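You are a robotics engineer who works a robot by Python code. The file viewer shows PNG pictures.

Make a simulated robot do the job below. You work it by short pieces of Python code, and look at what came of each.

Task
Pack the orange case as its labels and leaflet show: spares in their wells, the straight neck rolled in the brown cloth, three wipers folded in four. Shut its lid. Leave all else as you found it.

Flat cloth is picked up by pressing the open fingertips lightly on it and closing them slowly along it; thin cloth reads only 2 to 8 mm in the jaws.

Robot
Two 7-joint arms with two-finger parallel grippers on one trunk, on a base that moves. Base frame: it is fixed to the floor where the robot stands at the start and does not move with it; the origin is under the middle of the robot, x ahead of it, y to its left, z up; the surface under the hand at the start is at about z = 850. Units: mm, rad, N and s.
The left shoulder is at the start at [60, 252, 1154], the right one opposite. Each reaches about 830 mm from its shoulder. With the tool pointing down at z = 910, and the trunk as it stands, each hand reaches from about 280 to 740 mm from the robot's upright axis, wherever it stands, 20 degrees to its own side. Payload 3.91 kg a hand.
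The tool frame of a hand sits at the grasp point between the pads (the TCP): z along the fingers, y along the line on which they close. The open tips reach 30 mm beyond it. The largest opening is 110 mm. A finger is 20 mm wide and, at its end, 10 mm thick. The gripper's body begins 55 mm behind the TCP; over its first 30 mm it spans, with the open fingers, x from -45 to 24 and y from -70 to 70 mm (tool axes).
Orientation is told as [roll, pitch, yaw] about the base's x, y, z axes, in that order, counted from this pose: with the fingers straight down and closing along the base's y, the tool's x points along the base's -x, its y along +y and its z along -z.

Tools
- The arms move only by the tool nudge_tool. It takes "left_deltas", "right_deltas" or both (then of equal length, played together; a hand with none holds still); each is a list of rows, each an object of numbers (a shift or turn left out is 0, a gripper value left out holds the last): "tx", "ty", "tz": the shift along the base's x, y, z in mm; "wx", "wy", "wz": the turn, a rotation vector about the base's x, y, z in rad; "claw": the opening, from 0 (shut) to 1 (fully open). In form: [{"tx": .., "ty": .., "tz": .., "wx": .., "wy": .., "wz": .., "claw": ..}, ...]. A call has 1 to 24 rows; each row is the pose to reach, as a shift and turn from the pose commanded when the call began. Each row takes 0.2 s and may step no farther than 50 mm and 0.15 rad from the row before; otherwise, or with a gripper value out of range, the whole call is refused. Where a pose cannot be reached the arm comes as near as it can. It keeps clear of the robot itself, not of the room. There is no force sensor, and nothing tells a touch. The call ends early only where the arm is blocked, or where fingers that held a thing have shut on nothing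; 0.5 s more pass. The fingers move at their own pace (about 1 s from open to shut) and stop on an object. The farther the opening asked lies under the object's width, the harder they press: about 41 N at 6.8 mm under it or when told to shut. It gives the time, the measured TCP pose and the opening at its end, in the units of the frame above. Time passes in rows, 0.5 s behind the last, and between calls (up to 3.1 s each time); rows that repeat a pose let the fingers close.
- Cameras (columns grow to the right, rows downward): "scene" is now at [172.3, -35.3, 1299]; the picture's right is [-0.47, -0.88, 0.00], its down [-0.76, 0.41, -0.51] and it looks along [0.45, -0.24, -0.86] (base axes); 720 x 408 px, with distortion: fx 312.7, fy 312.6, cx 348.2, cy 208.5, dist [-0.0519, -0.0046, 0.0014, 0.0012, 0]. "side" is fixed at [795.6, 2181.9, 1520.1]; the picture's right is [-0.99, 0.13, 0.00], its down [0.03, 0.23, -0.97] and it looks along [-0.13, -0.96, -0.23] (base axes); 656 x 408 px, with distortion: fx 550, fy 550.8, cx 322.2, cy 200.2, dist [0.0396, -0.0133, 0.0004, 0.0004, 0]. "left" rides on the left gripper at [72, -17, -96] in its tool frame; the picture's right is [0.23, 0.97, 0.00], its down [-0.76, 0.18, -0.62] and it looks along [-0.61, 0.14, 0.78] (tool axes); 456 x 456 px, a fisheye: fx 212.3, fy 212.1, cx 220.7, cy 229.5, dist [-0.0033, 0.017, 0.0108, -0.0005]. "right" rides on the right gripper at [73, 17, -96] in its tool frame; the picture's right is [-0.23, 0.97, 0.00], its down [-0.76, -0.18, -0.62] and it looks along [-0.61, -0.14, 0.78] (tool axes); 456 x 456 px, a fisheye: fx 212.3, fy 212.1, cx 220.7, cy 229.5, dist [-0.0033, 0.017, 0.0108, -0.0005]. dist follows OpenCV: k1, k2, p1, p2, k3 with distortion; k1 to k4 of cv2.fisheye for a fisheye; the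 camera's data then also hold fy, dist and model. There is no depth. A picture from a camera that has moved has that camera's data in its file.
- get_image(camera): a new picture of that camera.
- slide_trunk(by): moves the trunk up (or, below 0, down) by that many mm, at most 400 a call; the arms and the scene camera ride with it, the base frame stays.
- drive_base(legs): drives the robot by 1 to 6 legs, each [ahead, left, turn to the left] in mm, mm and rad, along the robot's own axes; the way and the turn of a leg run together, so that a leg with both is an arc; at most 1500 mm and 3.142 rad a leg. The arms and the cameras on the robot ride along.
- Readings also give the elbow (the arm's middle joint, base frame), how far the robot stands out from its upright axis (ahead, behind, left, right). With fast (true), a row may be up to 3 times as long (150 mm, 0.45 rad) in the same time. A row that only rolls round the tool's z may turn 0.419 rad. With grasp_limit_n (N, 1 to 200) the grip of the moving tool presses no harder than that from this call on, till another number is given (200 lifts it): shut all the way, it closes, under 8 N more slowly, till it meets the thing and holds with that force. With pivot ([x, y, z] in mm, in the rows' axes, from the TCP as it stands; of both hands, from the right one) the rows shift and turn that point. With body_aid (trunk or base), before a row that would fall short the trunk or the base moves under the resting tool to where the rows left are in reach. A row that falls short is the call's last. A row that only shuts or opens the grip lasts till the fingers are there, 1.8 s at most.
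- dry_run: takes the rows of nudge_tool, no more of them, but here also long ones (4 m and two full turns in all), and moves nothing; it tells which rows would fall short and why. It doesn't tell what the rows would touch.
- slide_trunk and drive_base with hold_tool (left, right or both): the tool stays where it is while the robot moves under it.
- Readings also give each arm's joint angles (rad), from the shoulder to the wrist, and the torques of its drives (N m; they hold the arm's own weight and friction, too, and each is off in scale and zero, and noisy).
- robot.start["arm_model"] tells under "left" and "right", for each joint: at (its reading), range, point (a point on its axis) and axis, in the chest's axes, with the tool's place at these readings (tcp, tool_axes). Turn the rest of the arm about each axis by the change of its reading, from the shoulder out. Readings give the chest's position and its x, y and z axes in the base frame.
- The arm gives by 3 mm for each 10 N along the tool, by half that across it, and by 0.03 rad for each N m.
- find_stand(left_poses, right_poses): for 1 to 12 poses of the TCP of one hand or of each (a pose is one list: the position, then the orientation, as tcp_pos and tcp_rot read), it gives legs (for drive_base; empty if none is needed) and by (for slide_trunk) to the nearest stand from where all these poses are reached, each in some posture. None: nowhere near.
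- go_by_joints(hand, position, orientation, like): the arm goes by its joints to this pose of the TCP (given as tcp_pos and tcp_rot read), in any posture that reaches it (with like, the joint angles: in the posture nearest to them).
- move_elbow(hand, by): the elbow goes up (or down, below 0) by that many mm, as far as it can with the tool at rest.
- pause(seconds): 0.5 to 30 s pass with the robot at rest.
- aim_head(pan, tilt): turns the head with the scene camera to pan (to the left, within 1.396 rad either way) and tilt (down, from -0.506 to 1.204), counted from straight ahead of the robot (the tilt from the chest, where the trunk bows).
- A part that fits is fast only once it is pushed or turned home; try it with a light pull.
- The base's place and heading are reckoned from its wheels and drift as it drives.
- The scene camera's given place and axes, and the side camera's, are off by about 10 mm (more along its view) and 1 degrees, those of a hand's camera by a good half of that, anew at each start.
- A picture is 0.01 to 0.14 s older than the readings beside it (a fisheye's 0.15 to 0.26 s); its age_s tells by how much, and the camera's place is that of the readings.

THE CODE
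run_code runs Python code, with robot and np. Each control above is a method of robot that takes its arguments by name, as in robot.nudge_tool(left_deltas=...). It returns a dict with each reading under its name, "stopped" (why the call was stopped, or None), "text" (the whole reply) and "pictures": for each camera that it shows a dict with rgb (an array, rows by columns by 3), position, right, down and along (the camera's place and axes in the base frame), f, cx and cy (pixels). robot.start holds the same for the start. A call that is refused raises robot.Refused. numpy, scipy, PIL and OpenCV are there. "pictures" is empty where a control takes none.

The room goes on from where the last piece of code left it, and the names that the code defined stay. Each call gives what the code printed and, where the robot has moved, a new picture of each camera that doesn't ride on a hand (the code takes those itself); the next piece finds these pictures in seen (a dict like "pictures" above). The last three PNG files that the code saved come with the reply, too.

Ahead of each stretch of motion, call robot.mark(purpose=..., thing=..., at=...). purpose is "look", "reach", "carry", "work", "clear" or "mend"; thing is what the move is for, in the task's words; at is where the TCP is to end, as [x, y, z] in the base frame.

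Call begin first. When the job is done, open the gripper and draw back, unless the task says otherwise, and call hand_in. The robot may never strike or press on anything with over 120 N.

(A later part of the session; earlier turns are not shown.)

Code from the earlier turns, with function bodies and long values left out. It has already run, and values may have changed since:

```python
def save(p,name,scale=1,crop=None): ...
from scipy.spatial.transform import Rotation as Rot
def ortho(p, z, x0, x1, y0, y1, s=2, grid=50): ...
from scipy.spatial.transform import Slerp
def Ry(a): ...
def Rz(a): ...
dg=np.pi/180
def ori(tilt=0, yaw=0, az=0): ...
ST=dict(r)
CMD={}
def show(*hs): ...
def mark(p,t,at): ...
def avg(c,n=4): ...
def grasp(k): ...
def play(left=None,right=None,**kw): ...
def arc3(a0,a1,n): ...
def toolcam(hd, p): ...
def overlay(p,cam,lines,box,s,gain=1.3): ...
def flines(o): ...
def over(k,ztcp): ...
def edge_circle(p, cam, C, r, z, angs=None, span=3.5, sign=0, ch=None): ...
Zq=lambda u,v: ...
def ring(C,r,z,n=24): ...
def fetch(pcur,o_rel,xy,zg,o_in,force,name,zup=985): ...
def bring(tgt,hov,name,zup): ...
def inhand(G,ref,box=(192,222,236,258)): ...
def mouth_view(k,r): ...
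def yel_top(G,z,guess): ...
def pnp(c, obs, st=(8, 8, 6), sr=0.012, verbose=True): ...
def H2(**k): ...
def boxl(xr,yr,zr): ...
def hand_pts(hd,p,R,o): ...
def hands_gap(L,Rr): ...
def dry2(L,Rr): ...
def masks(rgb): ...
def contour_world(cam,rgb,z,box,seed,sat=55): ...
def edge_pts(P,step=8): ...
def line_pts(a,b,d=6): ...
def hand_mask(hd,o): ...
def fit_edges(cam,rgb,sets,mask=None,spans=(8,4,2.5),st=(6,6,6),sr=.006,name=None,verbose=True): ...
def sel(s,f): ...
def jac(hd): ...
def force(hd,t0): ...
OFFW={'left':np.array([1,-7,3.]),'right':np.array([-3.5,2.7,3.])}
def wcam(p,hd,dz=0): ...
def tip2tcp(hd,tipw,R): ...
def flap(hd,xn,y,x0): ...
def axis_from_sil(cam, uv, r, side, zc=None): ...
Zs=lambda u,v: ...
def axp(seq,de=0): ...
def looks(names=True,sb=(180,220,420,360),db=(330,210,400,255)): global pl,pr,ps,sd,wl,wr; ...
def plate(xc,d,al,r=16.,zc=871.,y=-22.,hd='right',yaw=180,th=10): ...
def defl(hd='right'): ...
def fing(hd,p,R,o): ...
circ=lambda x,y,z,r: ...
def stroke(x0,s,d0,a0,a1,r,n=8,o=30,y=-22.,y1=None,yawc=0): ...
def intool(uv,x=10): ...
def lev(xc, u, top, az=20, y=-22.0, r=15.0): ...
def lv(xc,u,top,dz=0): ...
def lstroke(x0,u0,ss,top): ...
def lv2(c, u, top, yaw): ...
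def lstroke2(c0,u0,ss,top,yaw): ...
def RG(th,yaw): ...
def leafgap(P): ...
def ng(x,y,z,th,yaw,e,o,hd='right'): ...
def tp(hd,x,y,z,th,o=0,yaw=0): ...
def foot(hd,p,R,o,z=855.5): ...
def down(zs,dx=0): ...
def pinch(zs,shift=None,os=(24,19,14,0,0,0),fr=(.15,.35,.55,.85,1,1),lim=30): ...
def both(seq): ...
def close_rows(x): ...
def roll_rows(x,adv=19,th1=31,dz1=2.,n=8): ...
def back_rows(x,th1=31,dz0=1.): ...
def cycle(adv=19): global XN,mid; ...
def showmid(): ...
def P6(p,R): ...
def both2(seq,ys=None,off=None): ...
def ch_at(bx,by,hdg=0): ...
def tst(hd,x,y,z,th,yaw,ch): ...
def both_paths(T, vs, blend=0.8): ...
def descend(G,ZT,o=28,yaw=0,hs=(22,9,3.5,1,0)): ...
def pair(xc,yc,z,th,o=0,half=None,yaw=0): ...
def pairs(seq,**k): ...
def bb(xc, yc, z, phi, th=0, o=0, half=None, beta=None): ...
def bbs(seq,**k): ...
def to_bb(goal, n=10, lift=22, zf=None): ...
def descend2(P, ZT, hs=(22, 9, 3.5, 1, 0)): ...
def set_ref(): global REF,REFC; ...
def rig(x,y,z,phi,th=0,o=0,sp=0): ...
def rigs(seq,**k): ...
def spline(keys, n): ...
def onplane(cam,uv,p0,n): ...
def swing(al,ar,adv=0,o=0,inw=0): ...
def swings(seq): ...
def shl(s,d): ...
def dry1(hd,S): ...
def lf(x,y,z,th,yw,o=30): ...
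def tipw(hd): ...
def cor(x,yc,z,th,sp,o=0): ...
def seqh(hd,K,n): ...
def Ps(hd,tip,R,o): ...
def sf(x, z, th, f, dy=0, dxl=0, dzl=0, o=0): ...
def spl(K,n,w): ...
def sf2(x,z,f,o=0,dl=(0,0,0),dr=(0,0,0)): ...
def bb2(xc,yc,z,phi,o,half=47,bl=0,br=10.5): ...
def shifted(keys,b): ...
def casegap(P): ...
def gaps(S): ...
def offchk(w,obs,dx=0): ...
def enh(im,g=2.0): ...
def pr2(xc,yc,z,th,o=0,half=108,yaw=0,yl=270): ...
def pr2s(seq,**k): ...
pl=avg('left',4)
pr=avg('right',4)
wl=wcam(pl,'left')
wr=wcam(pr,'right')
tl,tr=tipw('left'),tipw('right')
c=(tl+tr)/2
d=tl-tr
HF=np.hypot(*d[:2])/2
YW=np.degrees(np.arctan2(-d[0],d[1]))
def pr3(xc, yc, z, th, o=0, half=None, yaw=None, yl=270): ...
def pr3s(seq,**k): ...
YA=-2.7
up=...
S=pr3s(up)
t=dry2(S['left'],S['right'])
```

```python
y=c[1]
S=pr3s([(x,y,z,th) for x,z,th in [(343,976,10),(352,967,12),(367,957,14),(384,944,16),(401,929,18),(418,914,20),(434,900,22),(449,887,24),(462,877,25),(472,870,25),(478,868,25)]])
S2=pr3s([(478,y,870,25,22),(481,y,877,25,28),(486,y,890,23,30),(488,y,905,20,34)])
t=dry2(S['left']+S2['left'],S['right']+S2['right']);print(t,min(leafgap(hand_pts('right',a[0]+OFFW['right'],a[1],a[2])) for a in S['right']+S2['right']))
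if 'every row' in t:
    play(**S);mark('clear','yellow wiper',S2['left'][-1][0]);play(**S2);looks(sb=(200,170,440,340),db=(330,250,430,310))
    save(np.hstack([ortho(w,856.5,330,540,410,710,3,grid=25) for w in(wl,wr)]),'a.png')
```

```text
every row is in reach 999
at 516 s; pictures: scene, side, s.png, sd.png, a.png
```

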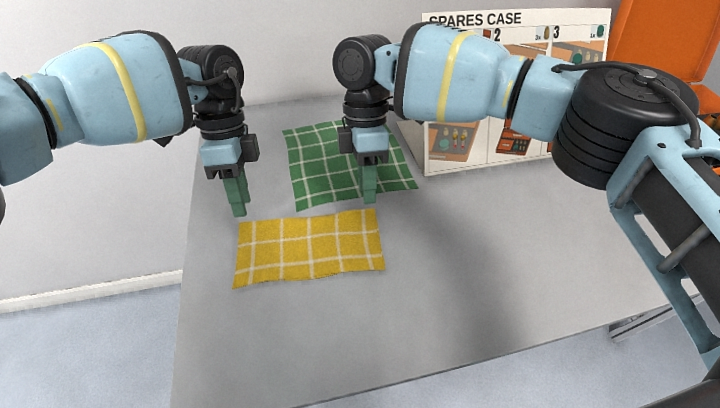

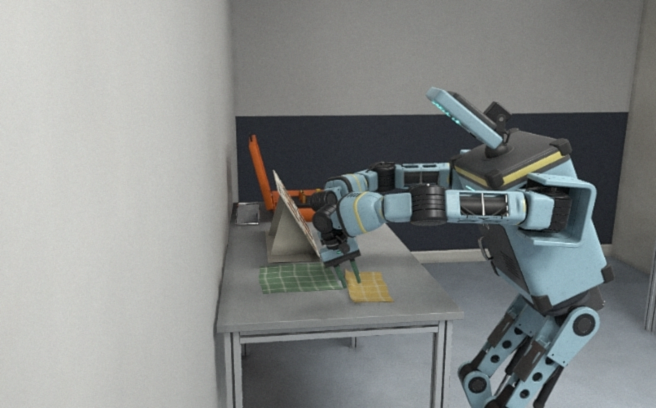

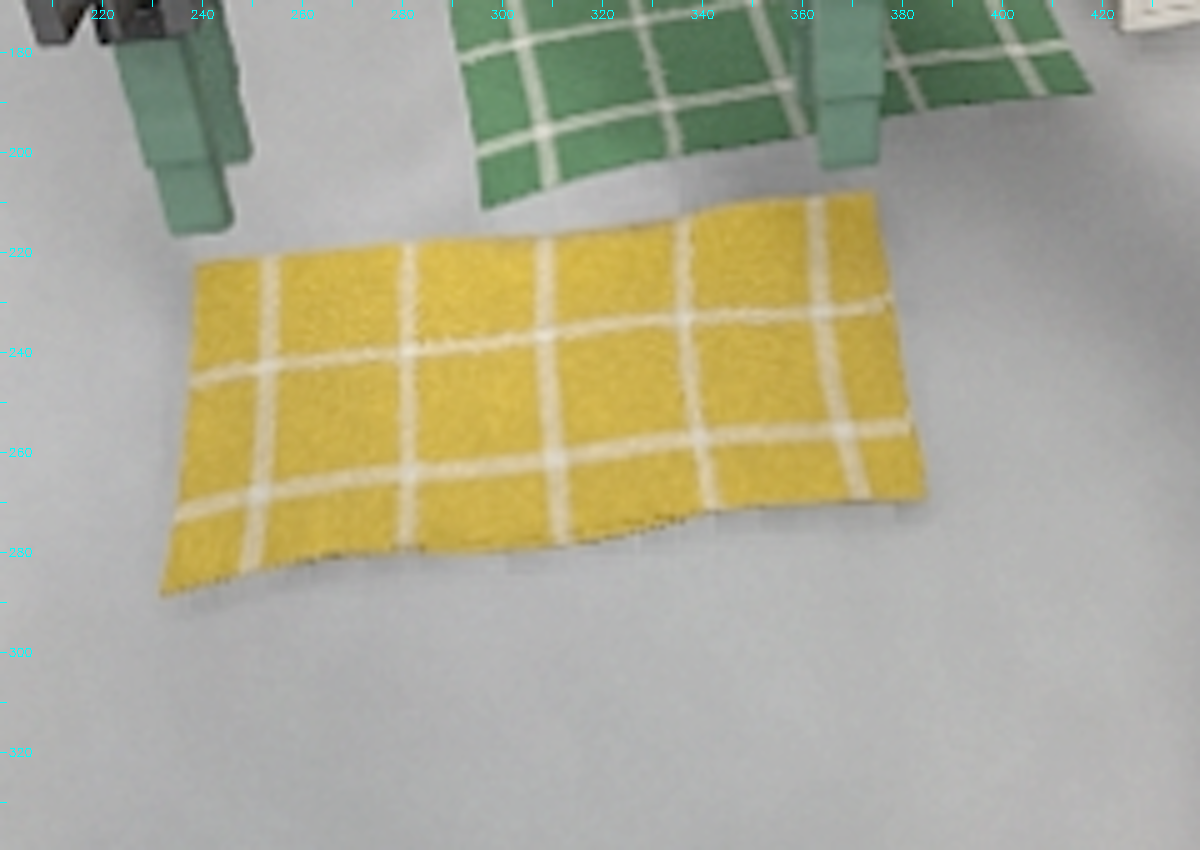

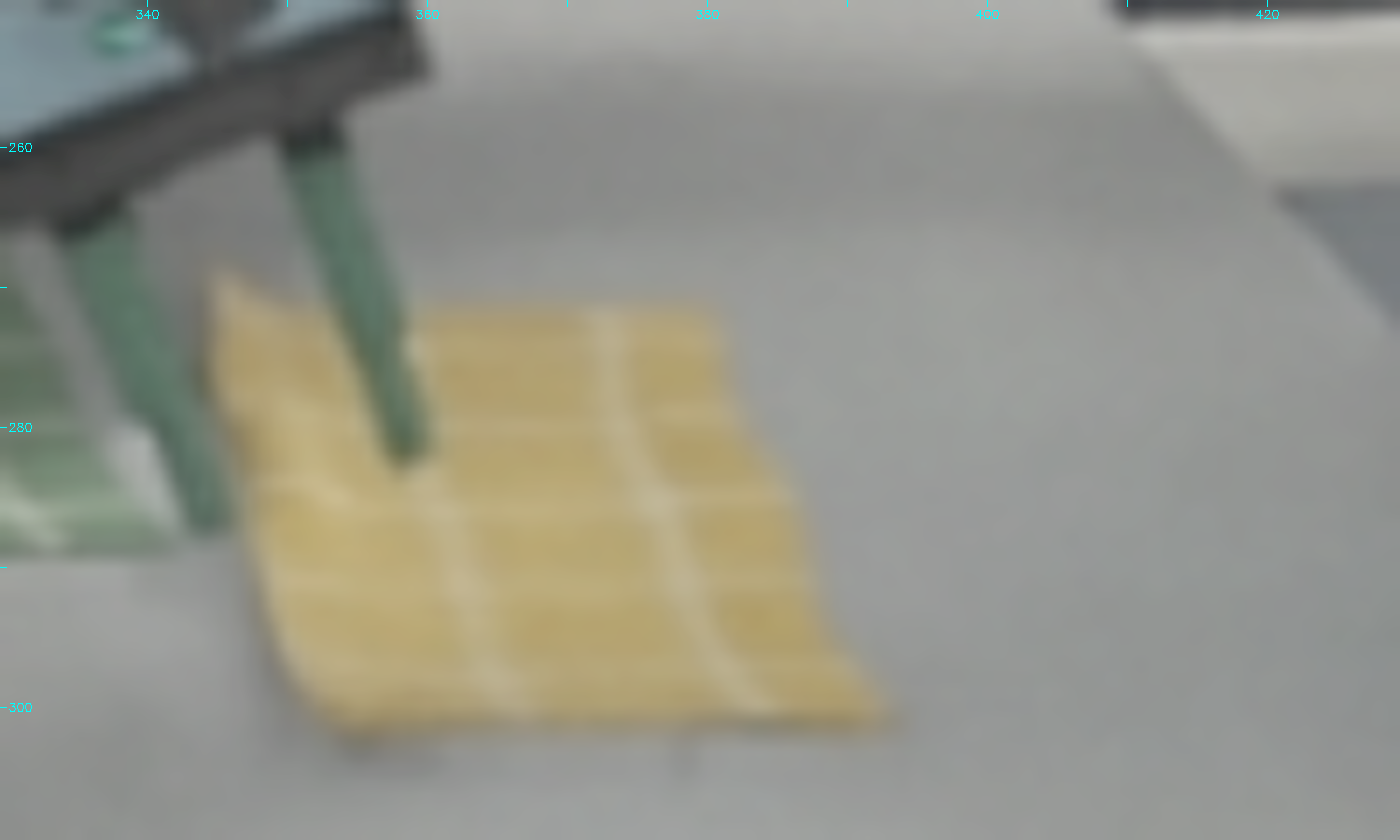

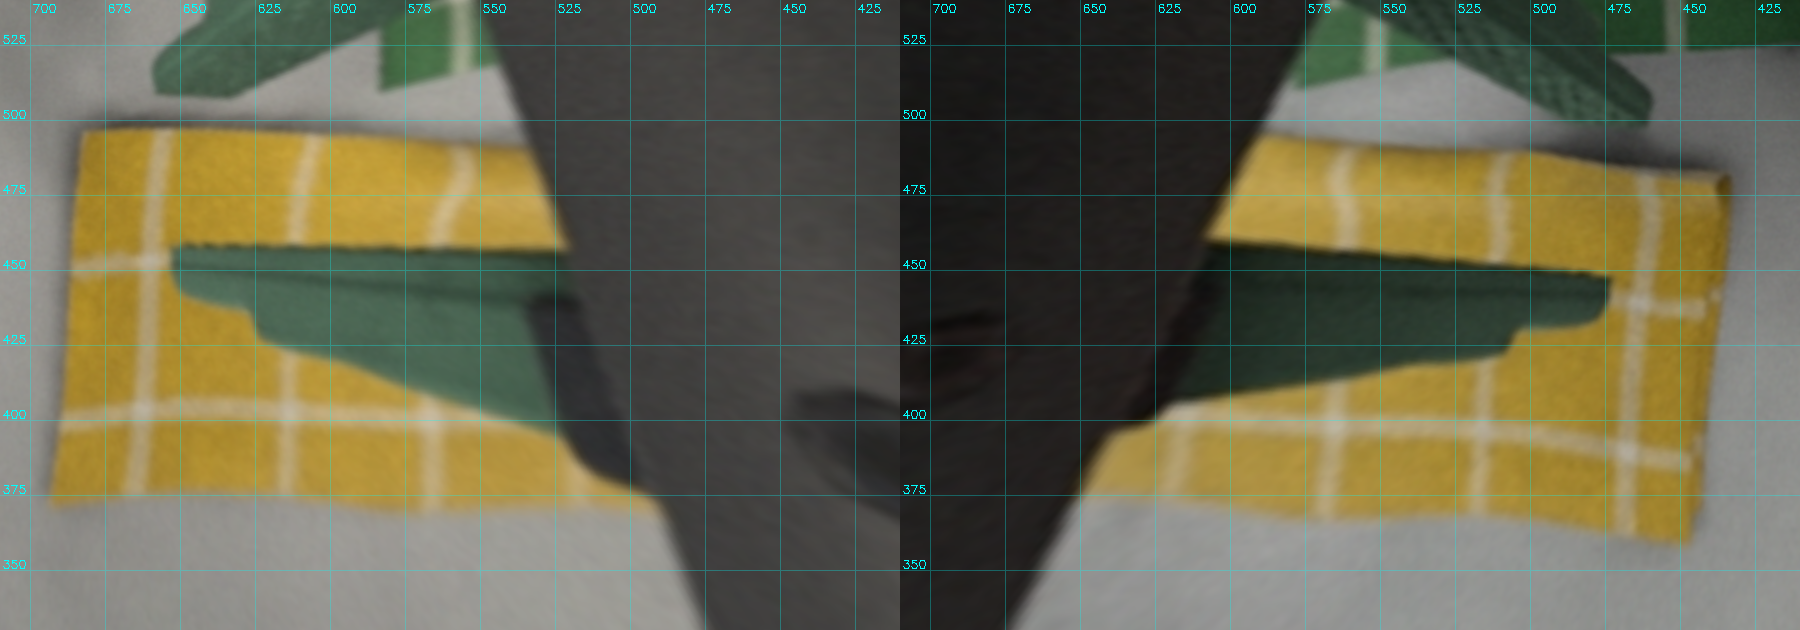

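```python
def bbp(PL,PR,z,phi,o,bl,br):
    Q=Rz(phi*dg)
    return {'left':Ps('left',(*PL,z),Q@Ry(bl*dg)@ori(0,180),o),'right':Ps('right',(*PR,z),Q@Ry(-br*dg)@ori(0,0),o)}
def tobb(g,midL,midR,n=15):
    S={}
    for hd,mid in(('left',midL),('right',midR)):
        sl=Slerp([0,1],Rot.from_matrix(np.array([CMD[hd][1],g[hd][1]])));t1=g[hd][0]+OFFW[hd]+g[hd][1][:,2]*30
        K=[(*tipw(hd),0)]+list(mid)+[(*t1,1)];o0=CMD[hd][2]
        S[hd]=[Ps(hd,k[:3],sl(min(1,k[3])).as_matrix(),o0+(g[hd][2]-o0)*min(1,(i+1)/6)) for i,k in enumerate(spl(K,n,[1,1,1,260]))]
    return S
g=bbp((481,562),(395,568.5),886,-3.7,52,13,0)
S=tobb(g,[(500,640,905,.35),(494,600,897,.72)],[(432,470,903,.35),(392,520,896,.72)])
print(hands_gap(S['left'],S['right']));print([[round(Rot.from_matrix(S[hd][i+1][1]@S[hd][i][1].T).magnitude(),3) for i in range(14)] for hd in S]);t=dry2(S['left'],S['right']);print(t)
if 'every row' in t and min(hands_gap(S['left'],S['right']))>=14:
    mark('reach','yellow wiper',g['left'][0]);play(**S);defl('left');defl('right');show()
    looks(sb=(200,170,440,340),db=(330,250,430,310))
    save(np.hstack([ortho(w,856.5,330,540,410,710,3,grid=25) for w in(wl,wr)]),'a.png')
    im=np.hstack([pl['rgb'],pr['rgb']]);save((255*(im/255.)**(1/1.5)).astype(np.uint8),'lr2.png',2)
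```

```text
[118, 115, 112, 108, 101, 92, 82, 72, 63, 52, 40, 29, 22, 16, 15]
[[0.1, 0.125, 0.124, 0.122, 0.121, 0.121, 0.12, 0.118, 0.117, 0.115, 0.114, 0.112, 0.089, 0.044], [0.1, 0.125, 0.124, 0.123, 0.121, 0.12, 0.119, 0.119, 0.119, 0.119, 0.119, 0.119, 0.095, 0.047]]
every row is in reach
left defl [-0.5, 1.0, -0.4] rot [-0.12, -0.1, 0.14]
right defl [-0.1, 0.6, -0.2] rot [-0.23, 0.01, 0.09]
left pos [479.9, 578.7, 911.8] rot [0.002, -0.225, 3.079] open 51.9 elb [315.0, 795.9, 1160.1] 
   q [2.033, -0.054, -1.89, 0.901, -1.173, 1.494, 0.824] tq [20.19, 3.05, 5.65, -0.83, 0.43, -0.2, -0.53] 
   cmd [480.4 577.7 912.2]
right pos [391.0, 578.4, 914.5] rot [-0.004, 0.0, -0.063] open 52.3 elb [319.2, 288.9, 1183.2] 
   q [2.1, 0.236, -1.85, 1.674, 1.642, -1.309, 1.491] tq [16.42, 0.71, 9.17, -0.53, 0.01, -0.08, -0.1] 
   cmd [391.1 577.8 914.7]
t 519.2 stopped None base [-75.4, 587.8, 0.01] chest [-31.8, 586.4, 1167.0]
at 519 s; pictures: scene, side, sd.png, a.png, lr2.png
```

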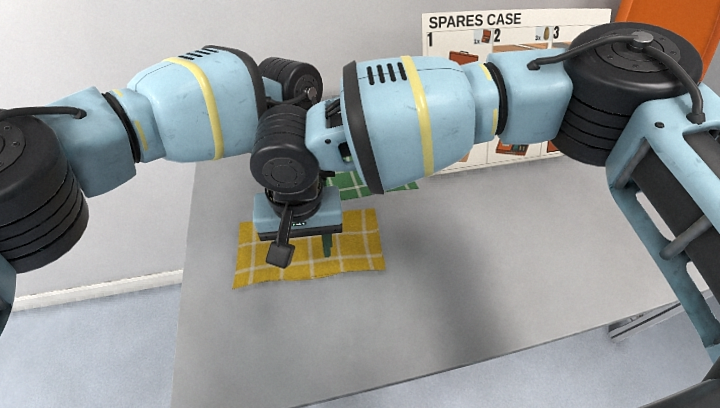

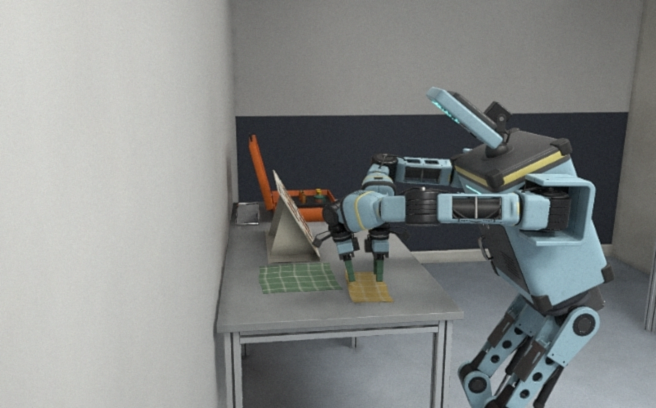

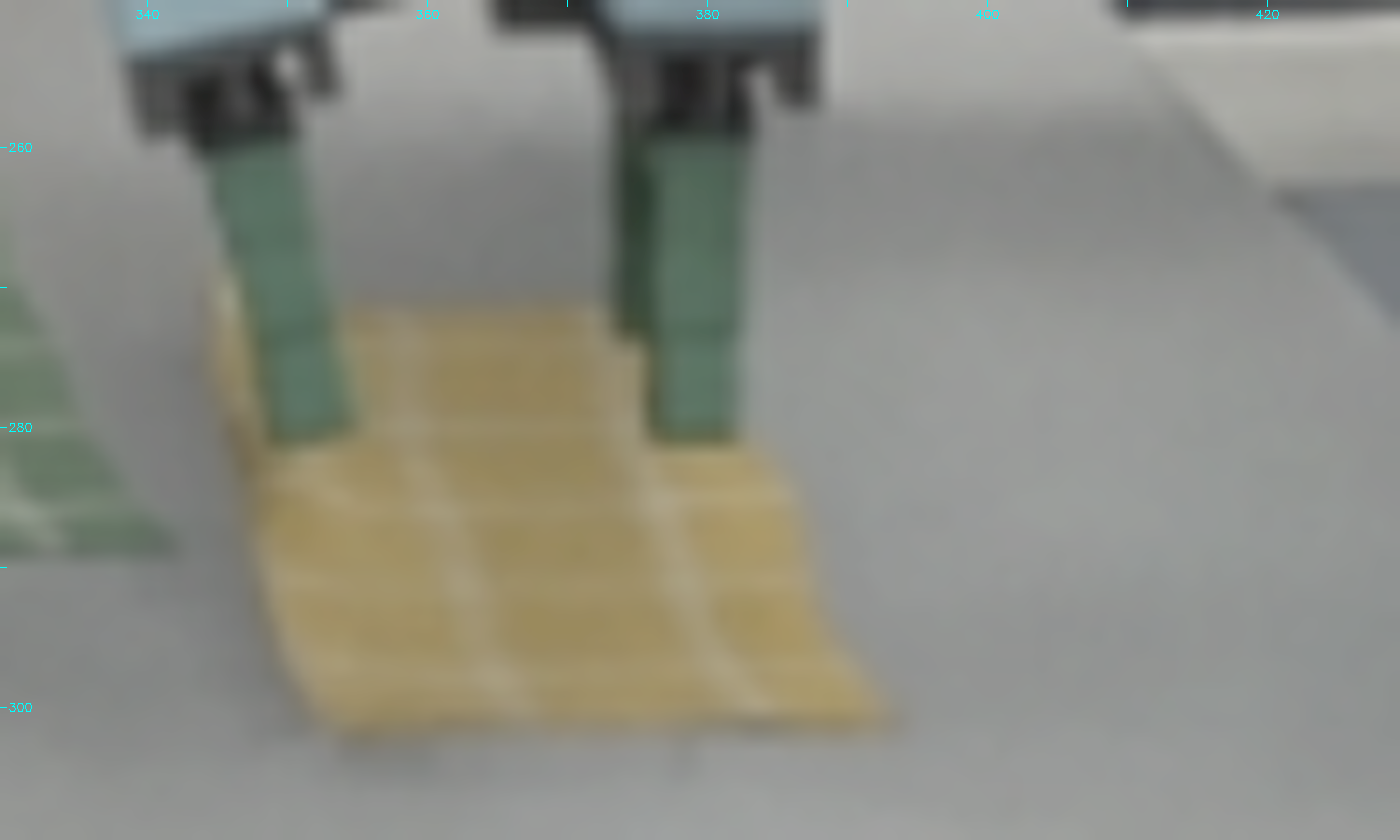

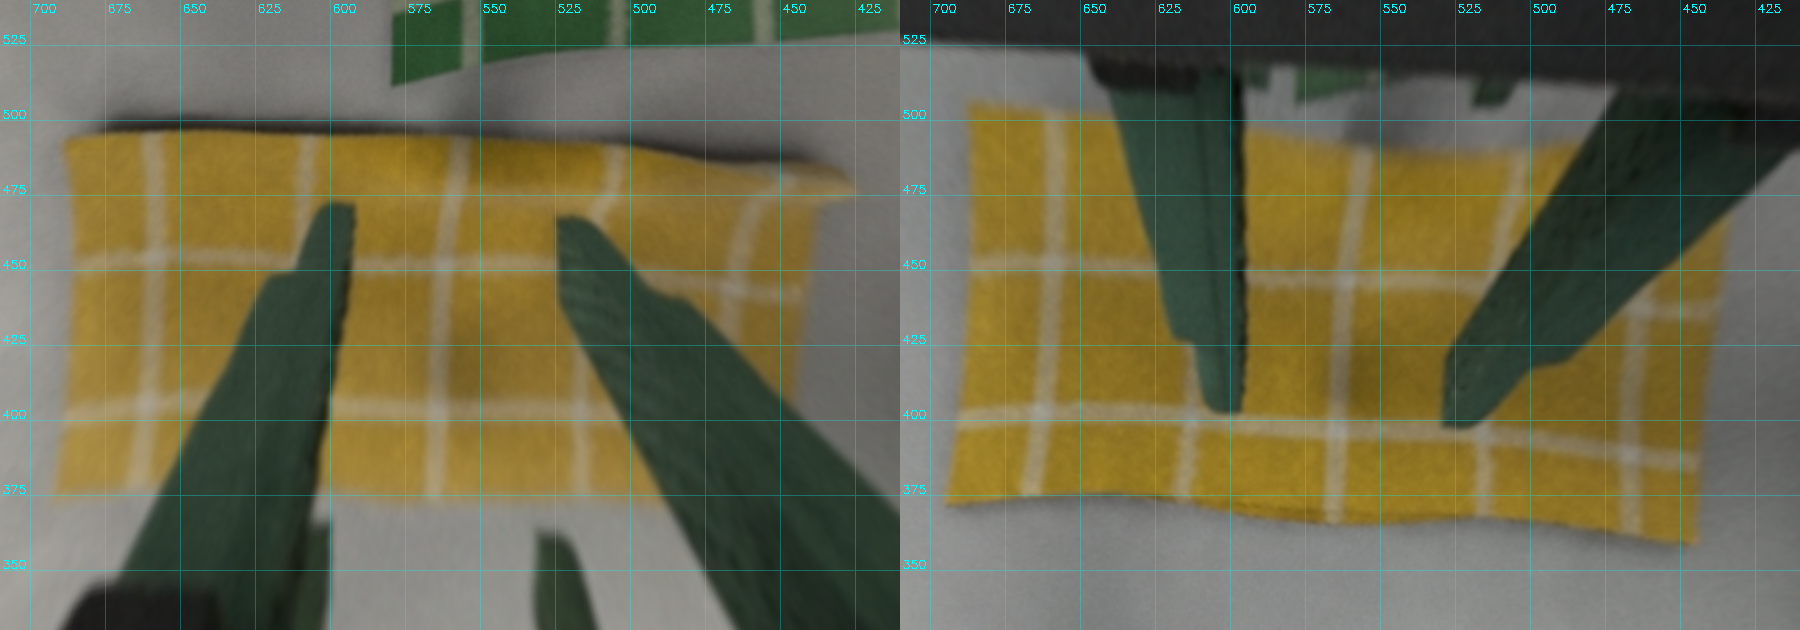

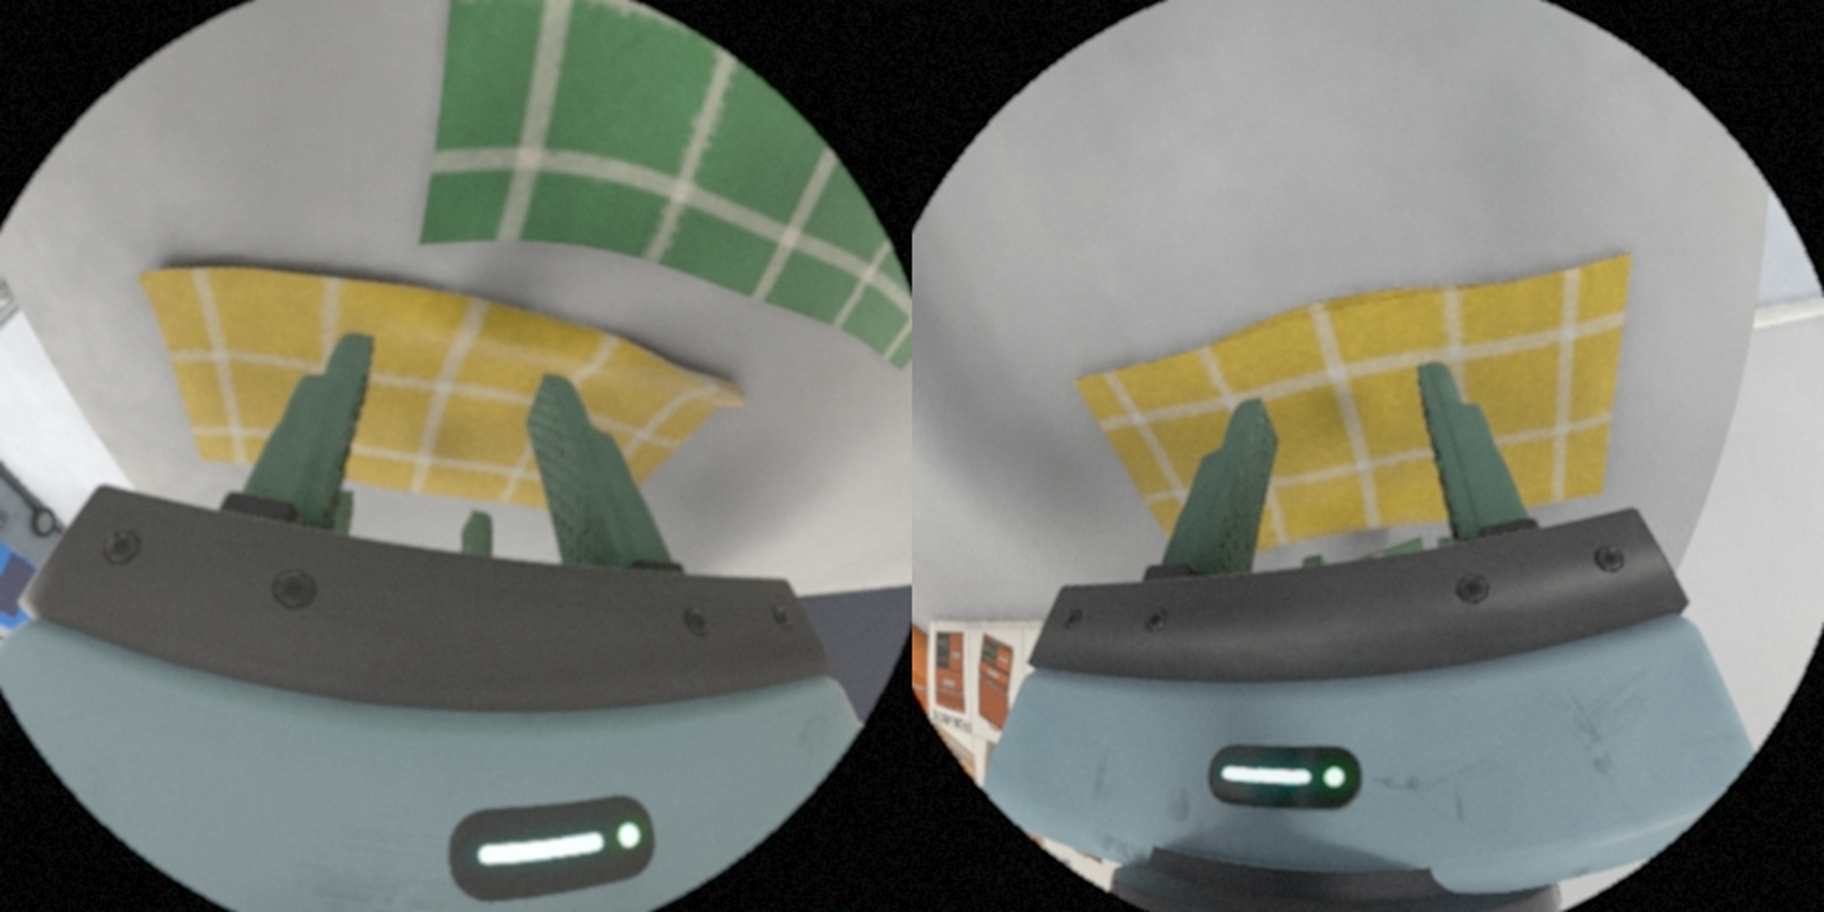

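```python
S=descend2({'left':(480.5,561),'right':(391,568)},{'left':882.0,'right':882.2},hs=(20,8,3,0))
print(hands_gap(S['left'],S['right']))
play(**S);defl('left');defl('right')
pl=avg('left',4);pr=avg('right',4);wl=wcam(pl,'left');wr=wcam(pr,'right')
A0_=np.hstack([ortho(w,856.5,340,520,410,710,3,grid=25) for w in(wl,wr)]);save(A0_,'a.png')
```

```text
[17, 18, 18, 18]
left defl [-0.1, 0.8, 1.6] rot [-0.01, -0.11, 0.11]
right defl [-0.1, 0.6, 3.6] rot [-0.11, 0.01, 0.09]
at 520 s; pictures: scene, side, a.png
```

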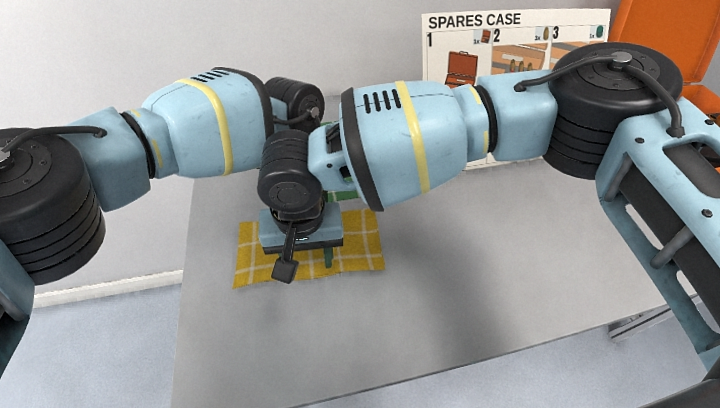

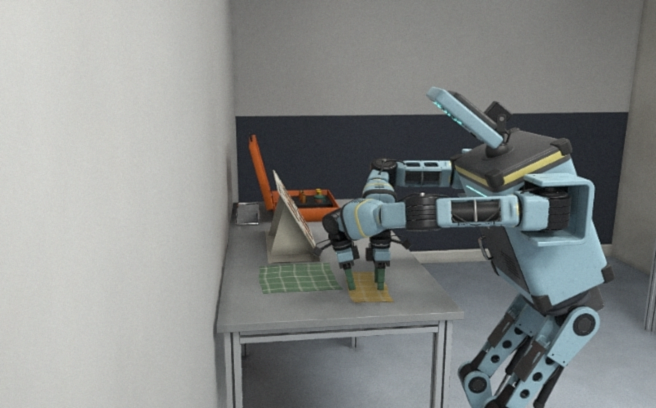

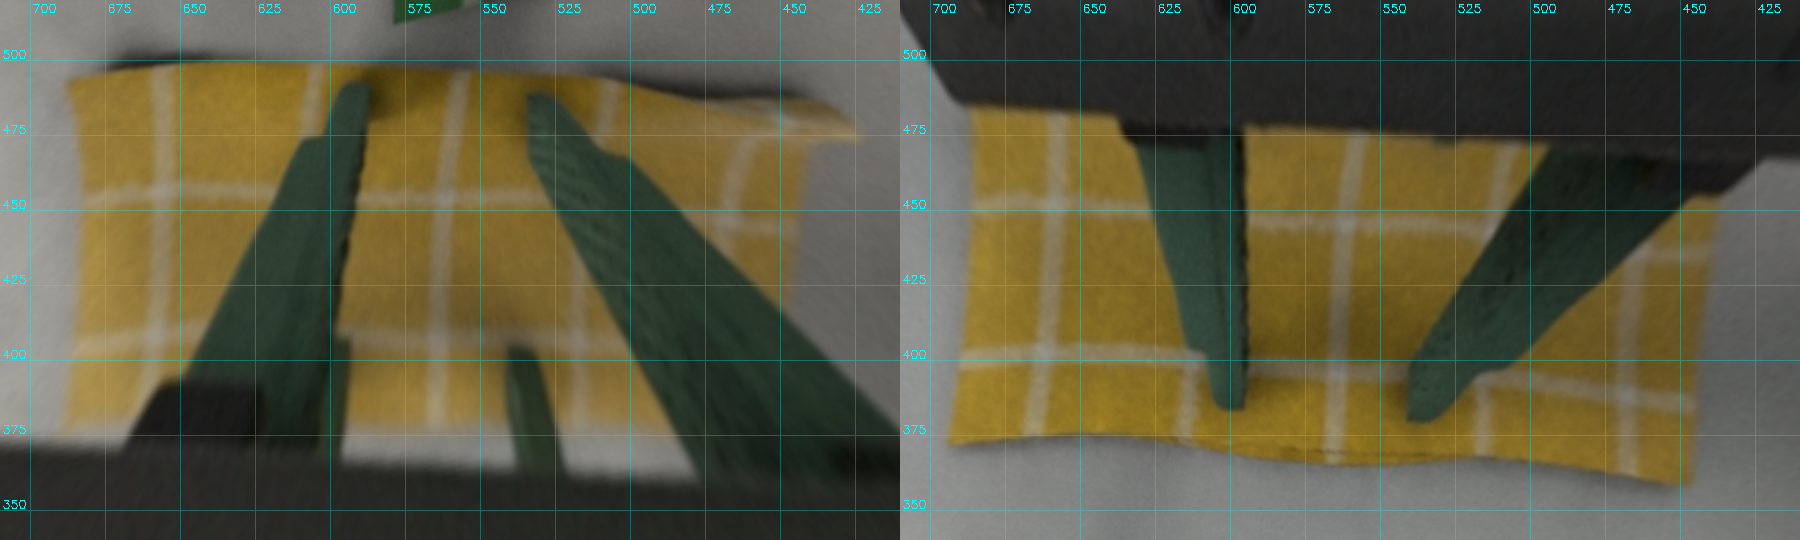

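```python
mark('work','yellow wiper',CMD['left'][0])
os_=(48,43.5,39,34.5,30,25.5,21,16.5,12.5,0,0)
pinch({'left':881.4,'right':883.0},shift=(0,0,-0.8),os=os_,fr=list(np.linspace(.1,1,10))+[1])
defl('left');defl('right');show()
pl=avg('left',4);pr=avg('right',4);wl=wcam(pl,'left');wr=wcam(pr,'right')
A1_=np.hstack([ortho(w,856.5,340,520,410,710,3,grid=25) for w in(wl,wr)]);save(np.vstack([A0_,A1_]),'a.png')
```

```text
left defl [-1.3, 0.1, 3.1] rot [-0.21, 0.14, -0.12]
right defl [1.2, 0.8, 3.5] rot [-0.13, -0.28, 0.09]
left pos [478.6, 576.8, 883.7] rot [0.004, -0.229, 3.074] open 3.5 elb [313.9, 790.0, 1141.9] 
   q [1.981, -0.073, -1.904, 0.86, -1.194, 1.463, 0.799] tq [16.49, 3.51, 3.33, -2.24, -0.42, -0.88, -0.44] 
   cmd [479.9 576.7 880.6]
right pos [388.3, 578.1, 885.7] rot [-0.002, -0.005, -0.063] open 4.3 elb [320.0, 290.8, 1164.9] 
   q [2.046, 0.229, -1.874, 1.667, 1.583, -1.276, 1.504] tq [12.33, -0.68, 6.34, 0.67, 0.55, 0.21, -0.02] 
   cmd [387.1 577.3 882.2]
t 525.2 stopped None base [-75.4, 587.7, 0.01] chest [-32.9, 586.5, 1166.9]
at 525 s; pictures: scene, side, a.png
```

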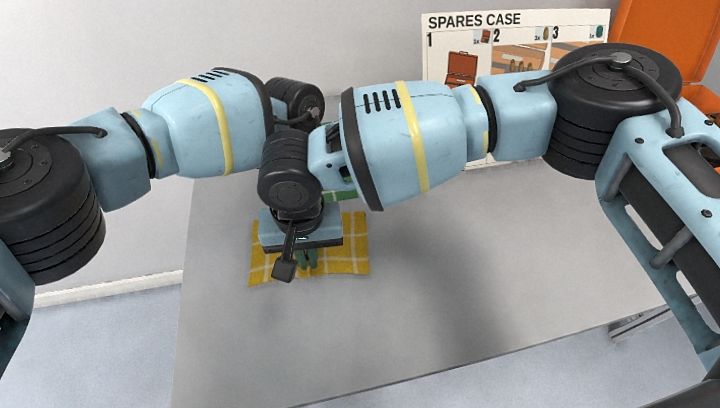

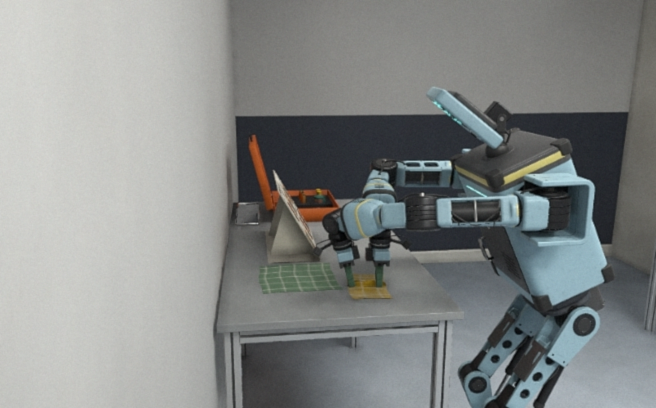

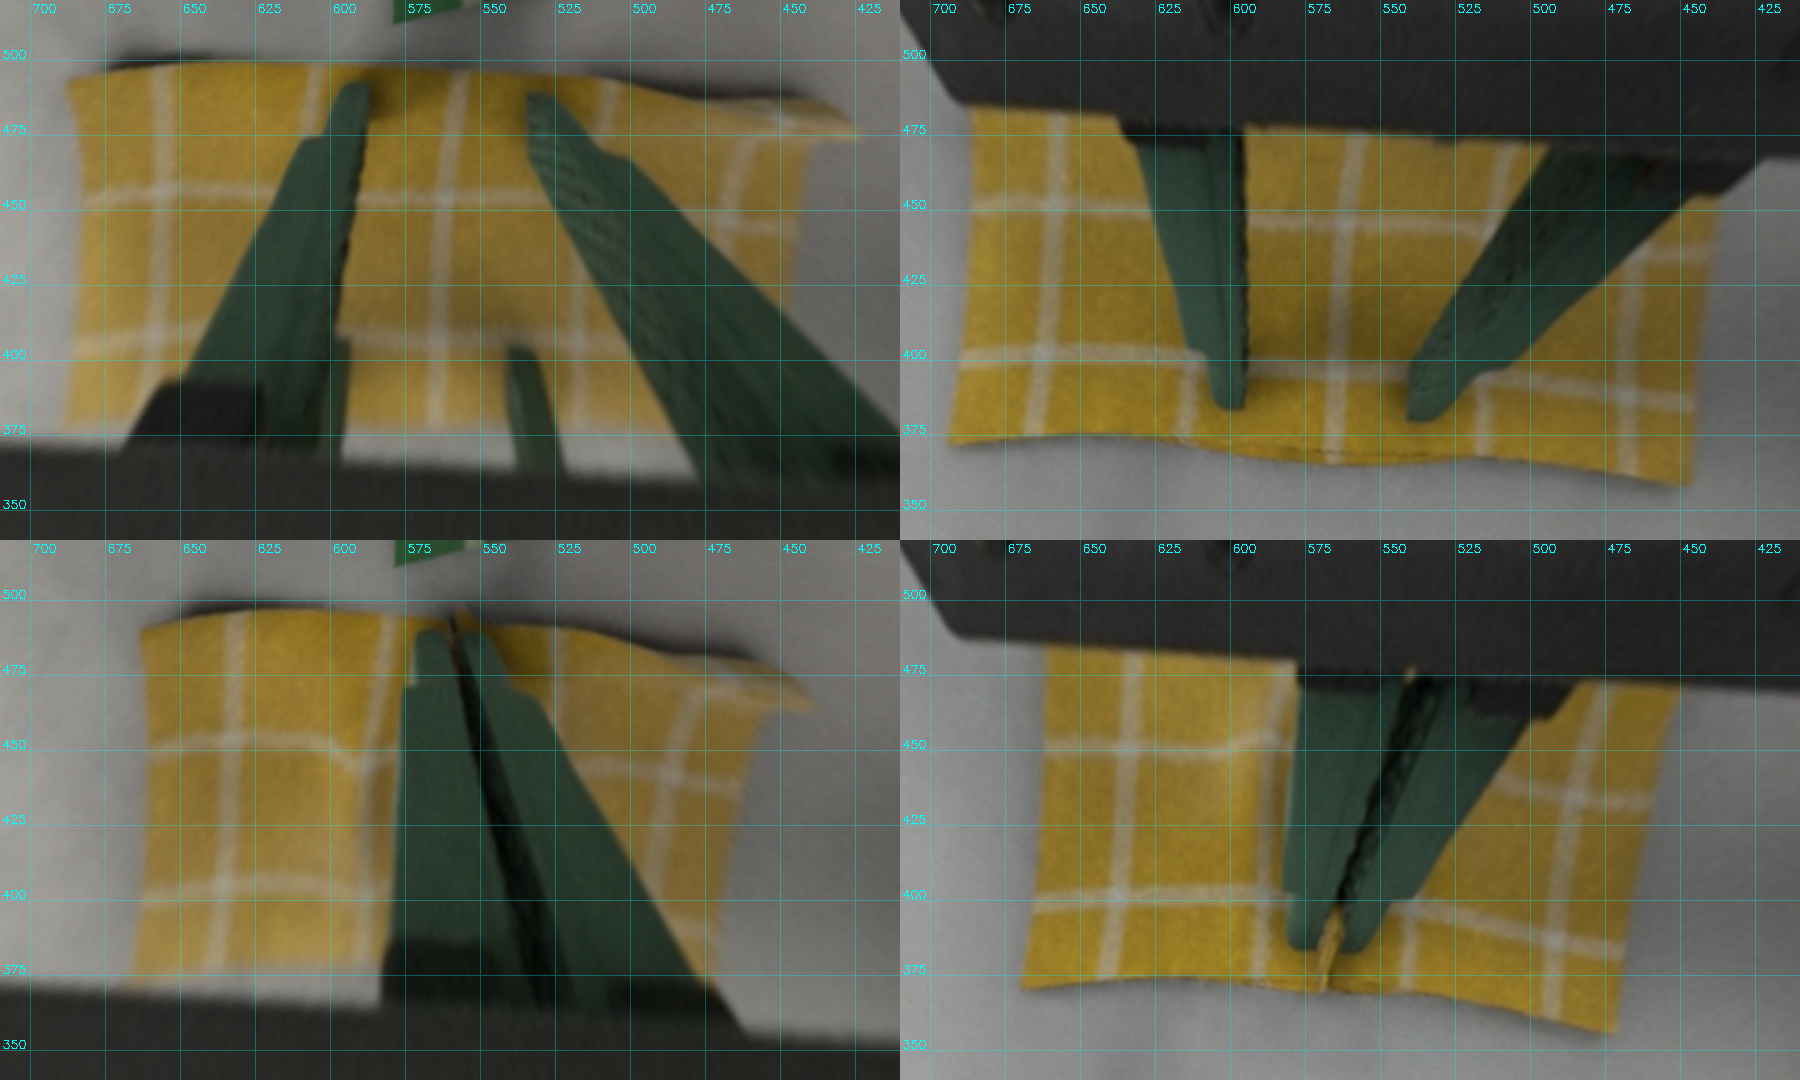

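```python
pL,pR=CMD['left'][0].copy(),CMD['right'][0].copy()
hs=[3,7,14,26,44,66,90,113,132,143]
L=[(pL+[-1,0,z+(0.9 if z>5 else 0)],CMD['left'][1],0) for z in hs];Rr=[(pR+[1,0,z+(0.7 if z>5 else 0)],CMD['right'][1],0) for z in hs]
t=dry2(L,Rr);print(t)
if 'every row' in t:
    play(left=L,right=Rr);defl('left');defl('right');show()
    looks(sb=(200,170,440,340),db=(330,225,410,300))
    ph0=set_ref();b0=np.array(ST['robot x, y, heading'][:2])
    BAY2=[(553,-315,1046,85,-6),(556,-315,1005,86,-16),(557,-315,985,87,-22),(530,-315,968,87,-25),(503,-315,950,87,-25),(476,-315,922,87,-24),(452,-315,892,87,-22)]
    print(gaps(rigs(spline(BAY2,16))))
    for b in [(40,-300),(20,-300),(0,-300),(-20,-300),(20,-260),(0,-260)]:
        K=[(*REFC,ph0,0)]+shifted(BAY2,b);K.insert(1,tuple((np.array(K[0])+K[1])/2))
        S=rigs(K);print(b,dry2(S['left'],S['right']).replace('\n',' | ')[:260])
```

```text
every row is in reach
left defl [-0.7, 0.8, -0.5] rot [-0.1, 0.13, -0.09]
right defl [0.5, -0.1, 0.3] rot [-0.0, 0.0, 0.2]
left pos [478.2, 577.5, 1024.0] rot [0.002, -0.229, 3.075] open 3.5 elb [310.0, 799.9, 1218.0] 
   q [2.199, -0.038, -1.794, 0.916, -1.101, 1.663, 0.848] tq [20.04, 4.77, 5.67, -1.91, 0.19, -0.56, -0.52] 
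   cmd [ 478.9  576.7 1024.5]
right pos [388.6, 577.2, 1026.2] rot [0.0, 0.0, -0.061] open 4.3 elb [309.0, 280.0, 1240.1] 
   q [2.262, 0.264, -1.716, 1.688, 1.813, -1.47, 1.464] tq [15.74, 0.21, 8.95, -0.81, 0.39, -0.07, -0.06] 
   cmd [ 388.1  577.3 1025.9]
t 527.9 stopped None base [-75.4, 587.7, 0.01] chest [-31.9, 586.5, 1167.4]
centre [435.8 564.5 997.7] phi -4.6 spacing 87.8 dz 1.1
{'near': 19, 'left': 21, 'foam': 41, 'parts': 69, 'neck': 78, 'lid': 134}
(40, -300) every row is in reach
(20, -300) every row is in reach
(0, -300) every row is in reach
(-20, -300) every row is in reach
(20, -260) every row is in reach
(0, -260) every row is in reach
at 530 s; pictures: scene, side, lr.png, s.png, sd.png
```

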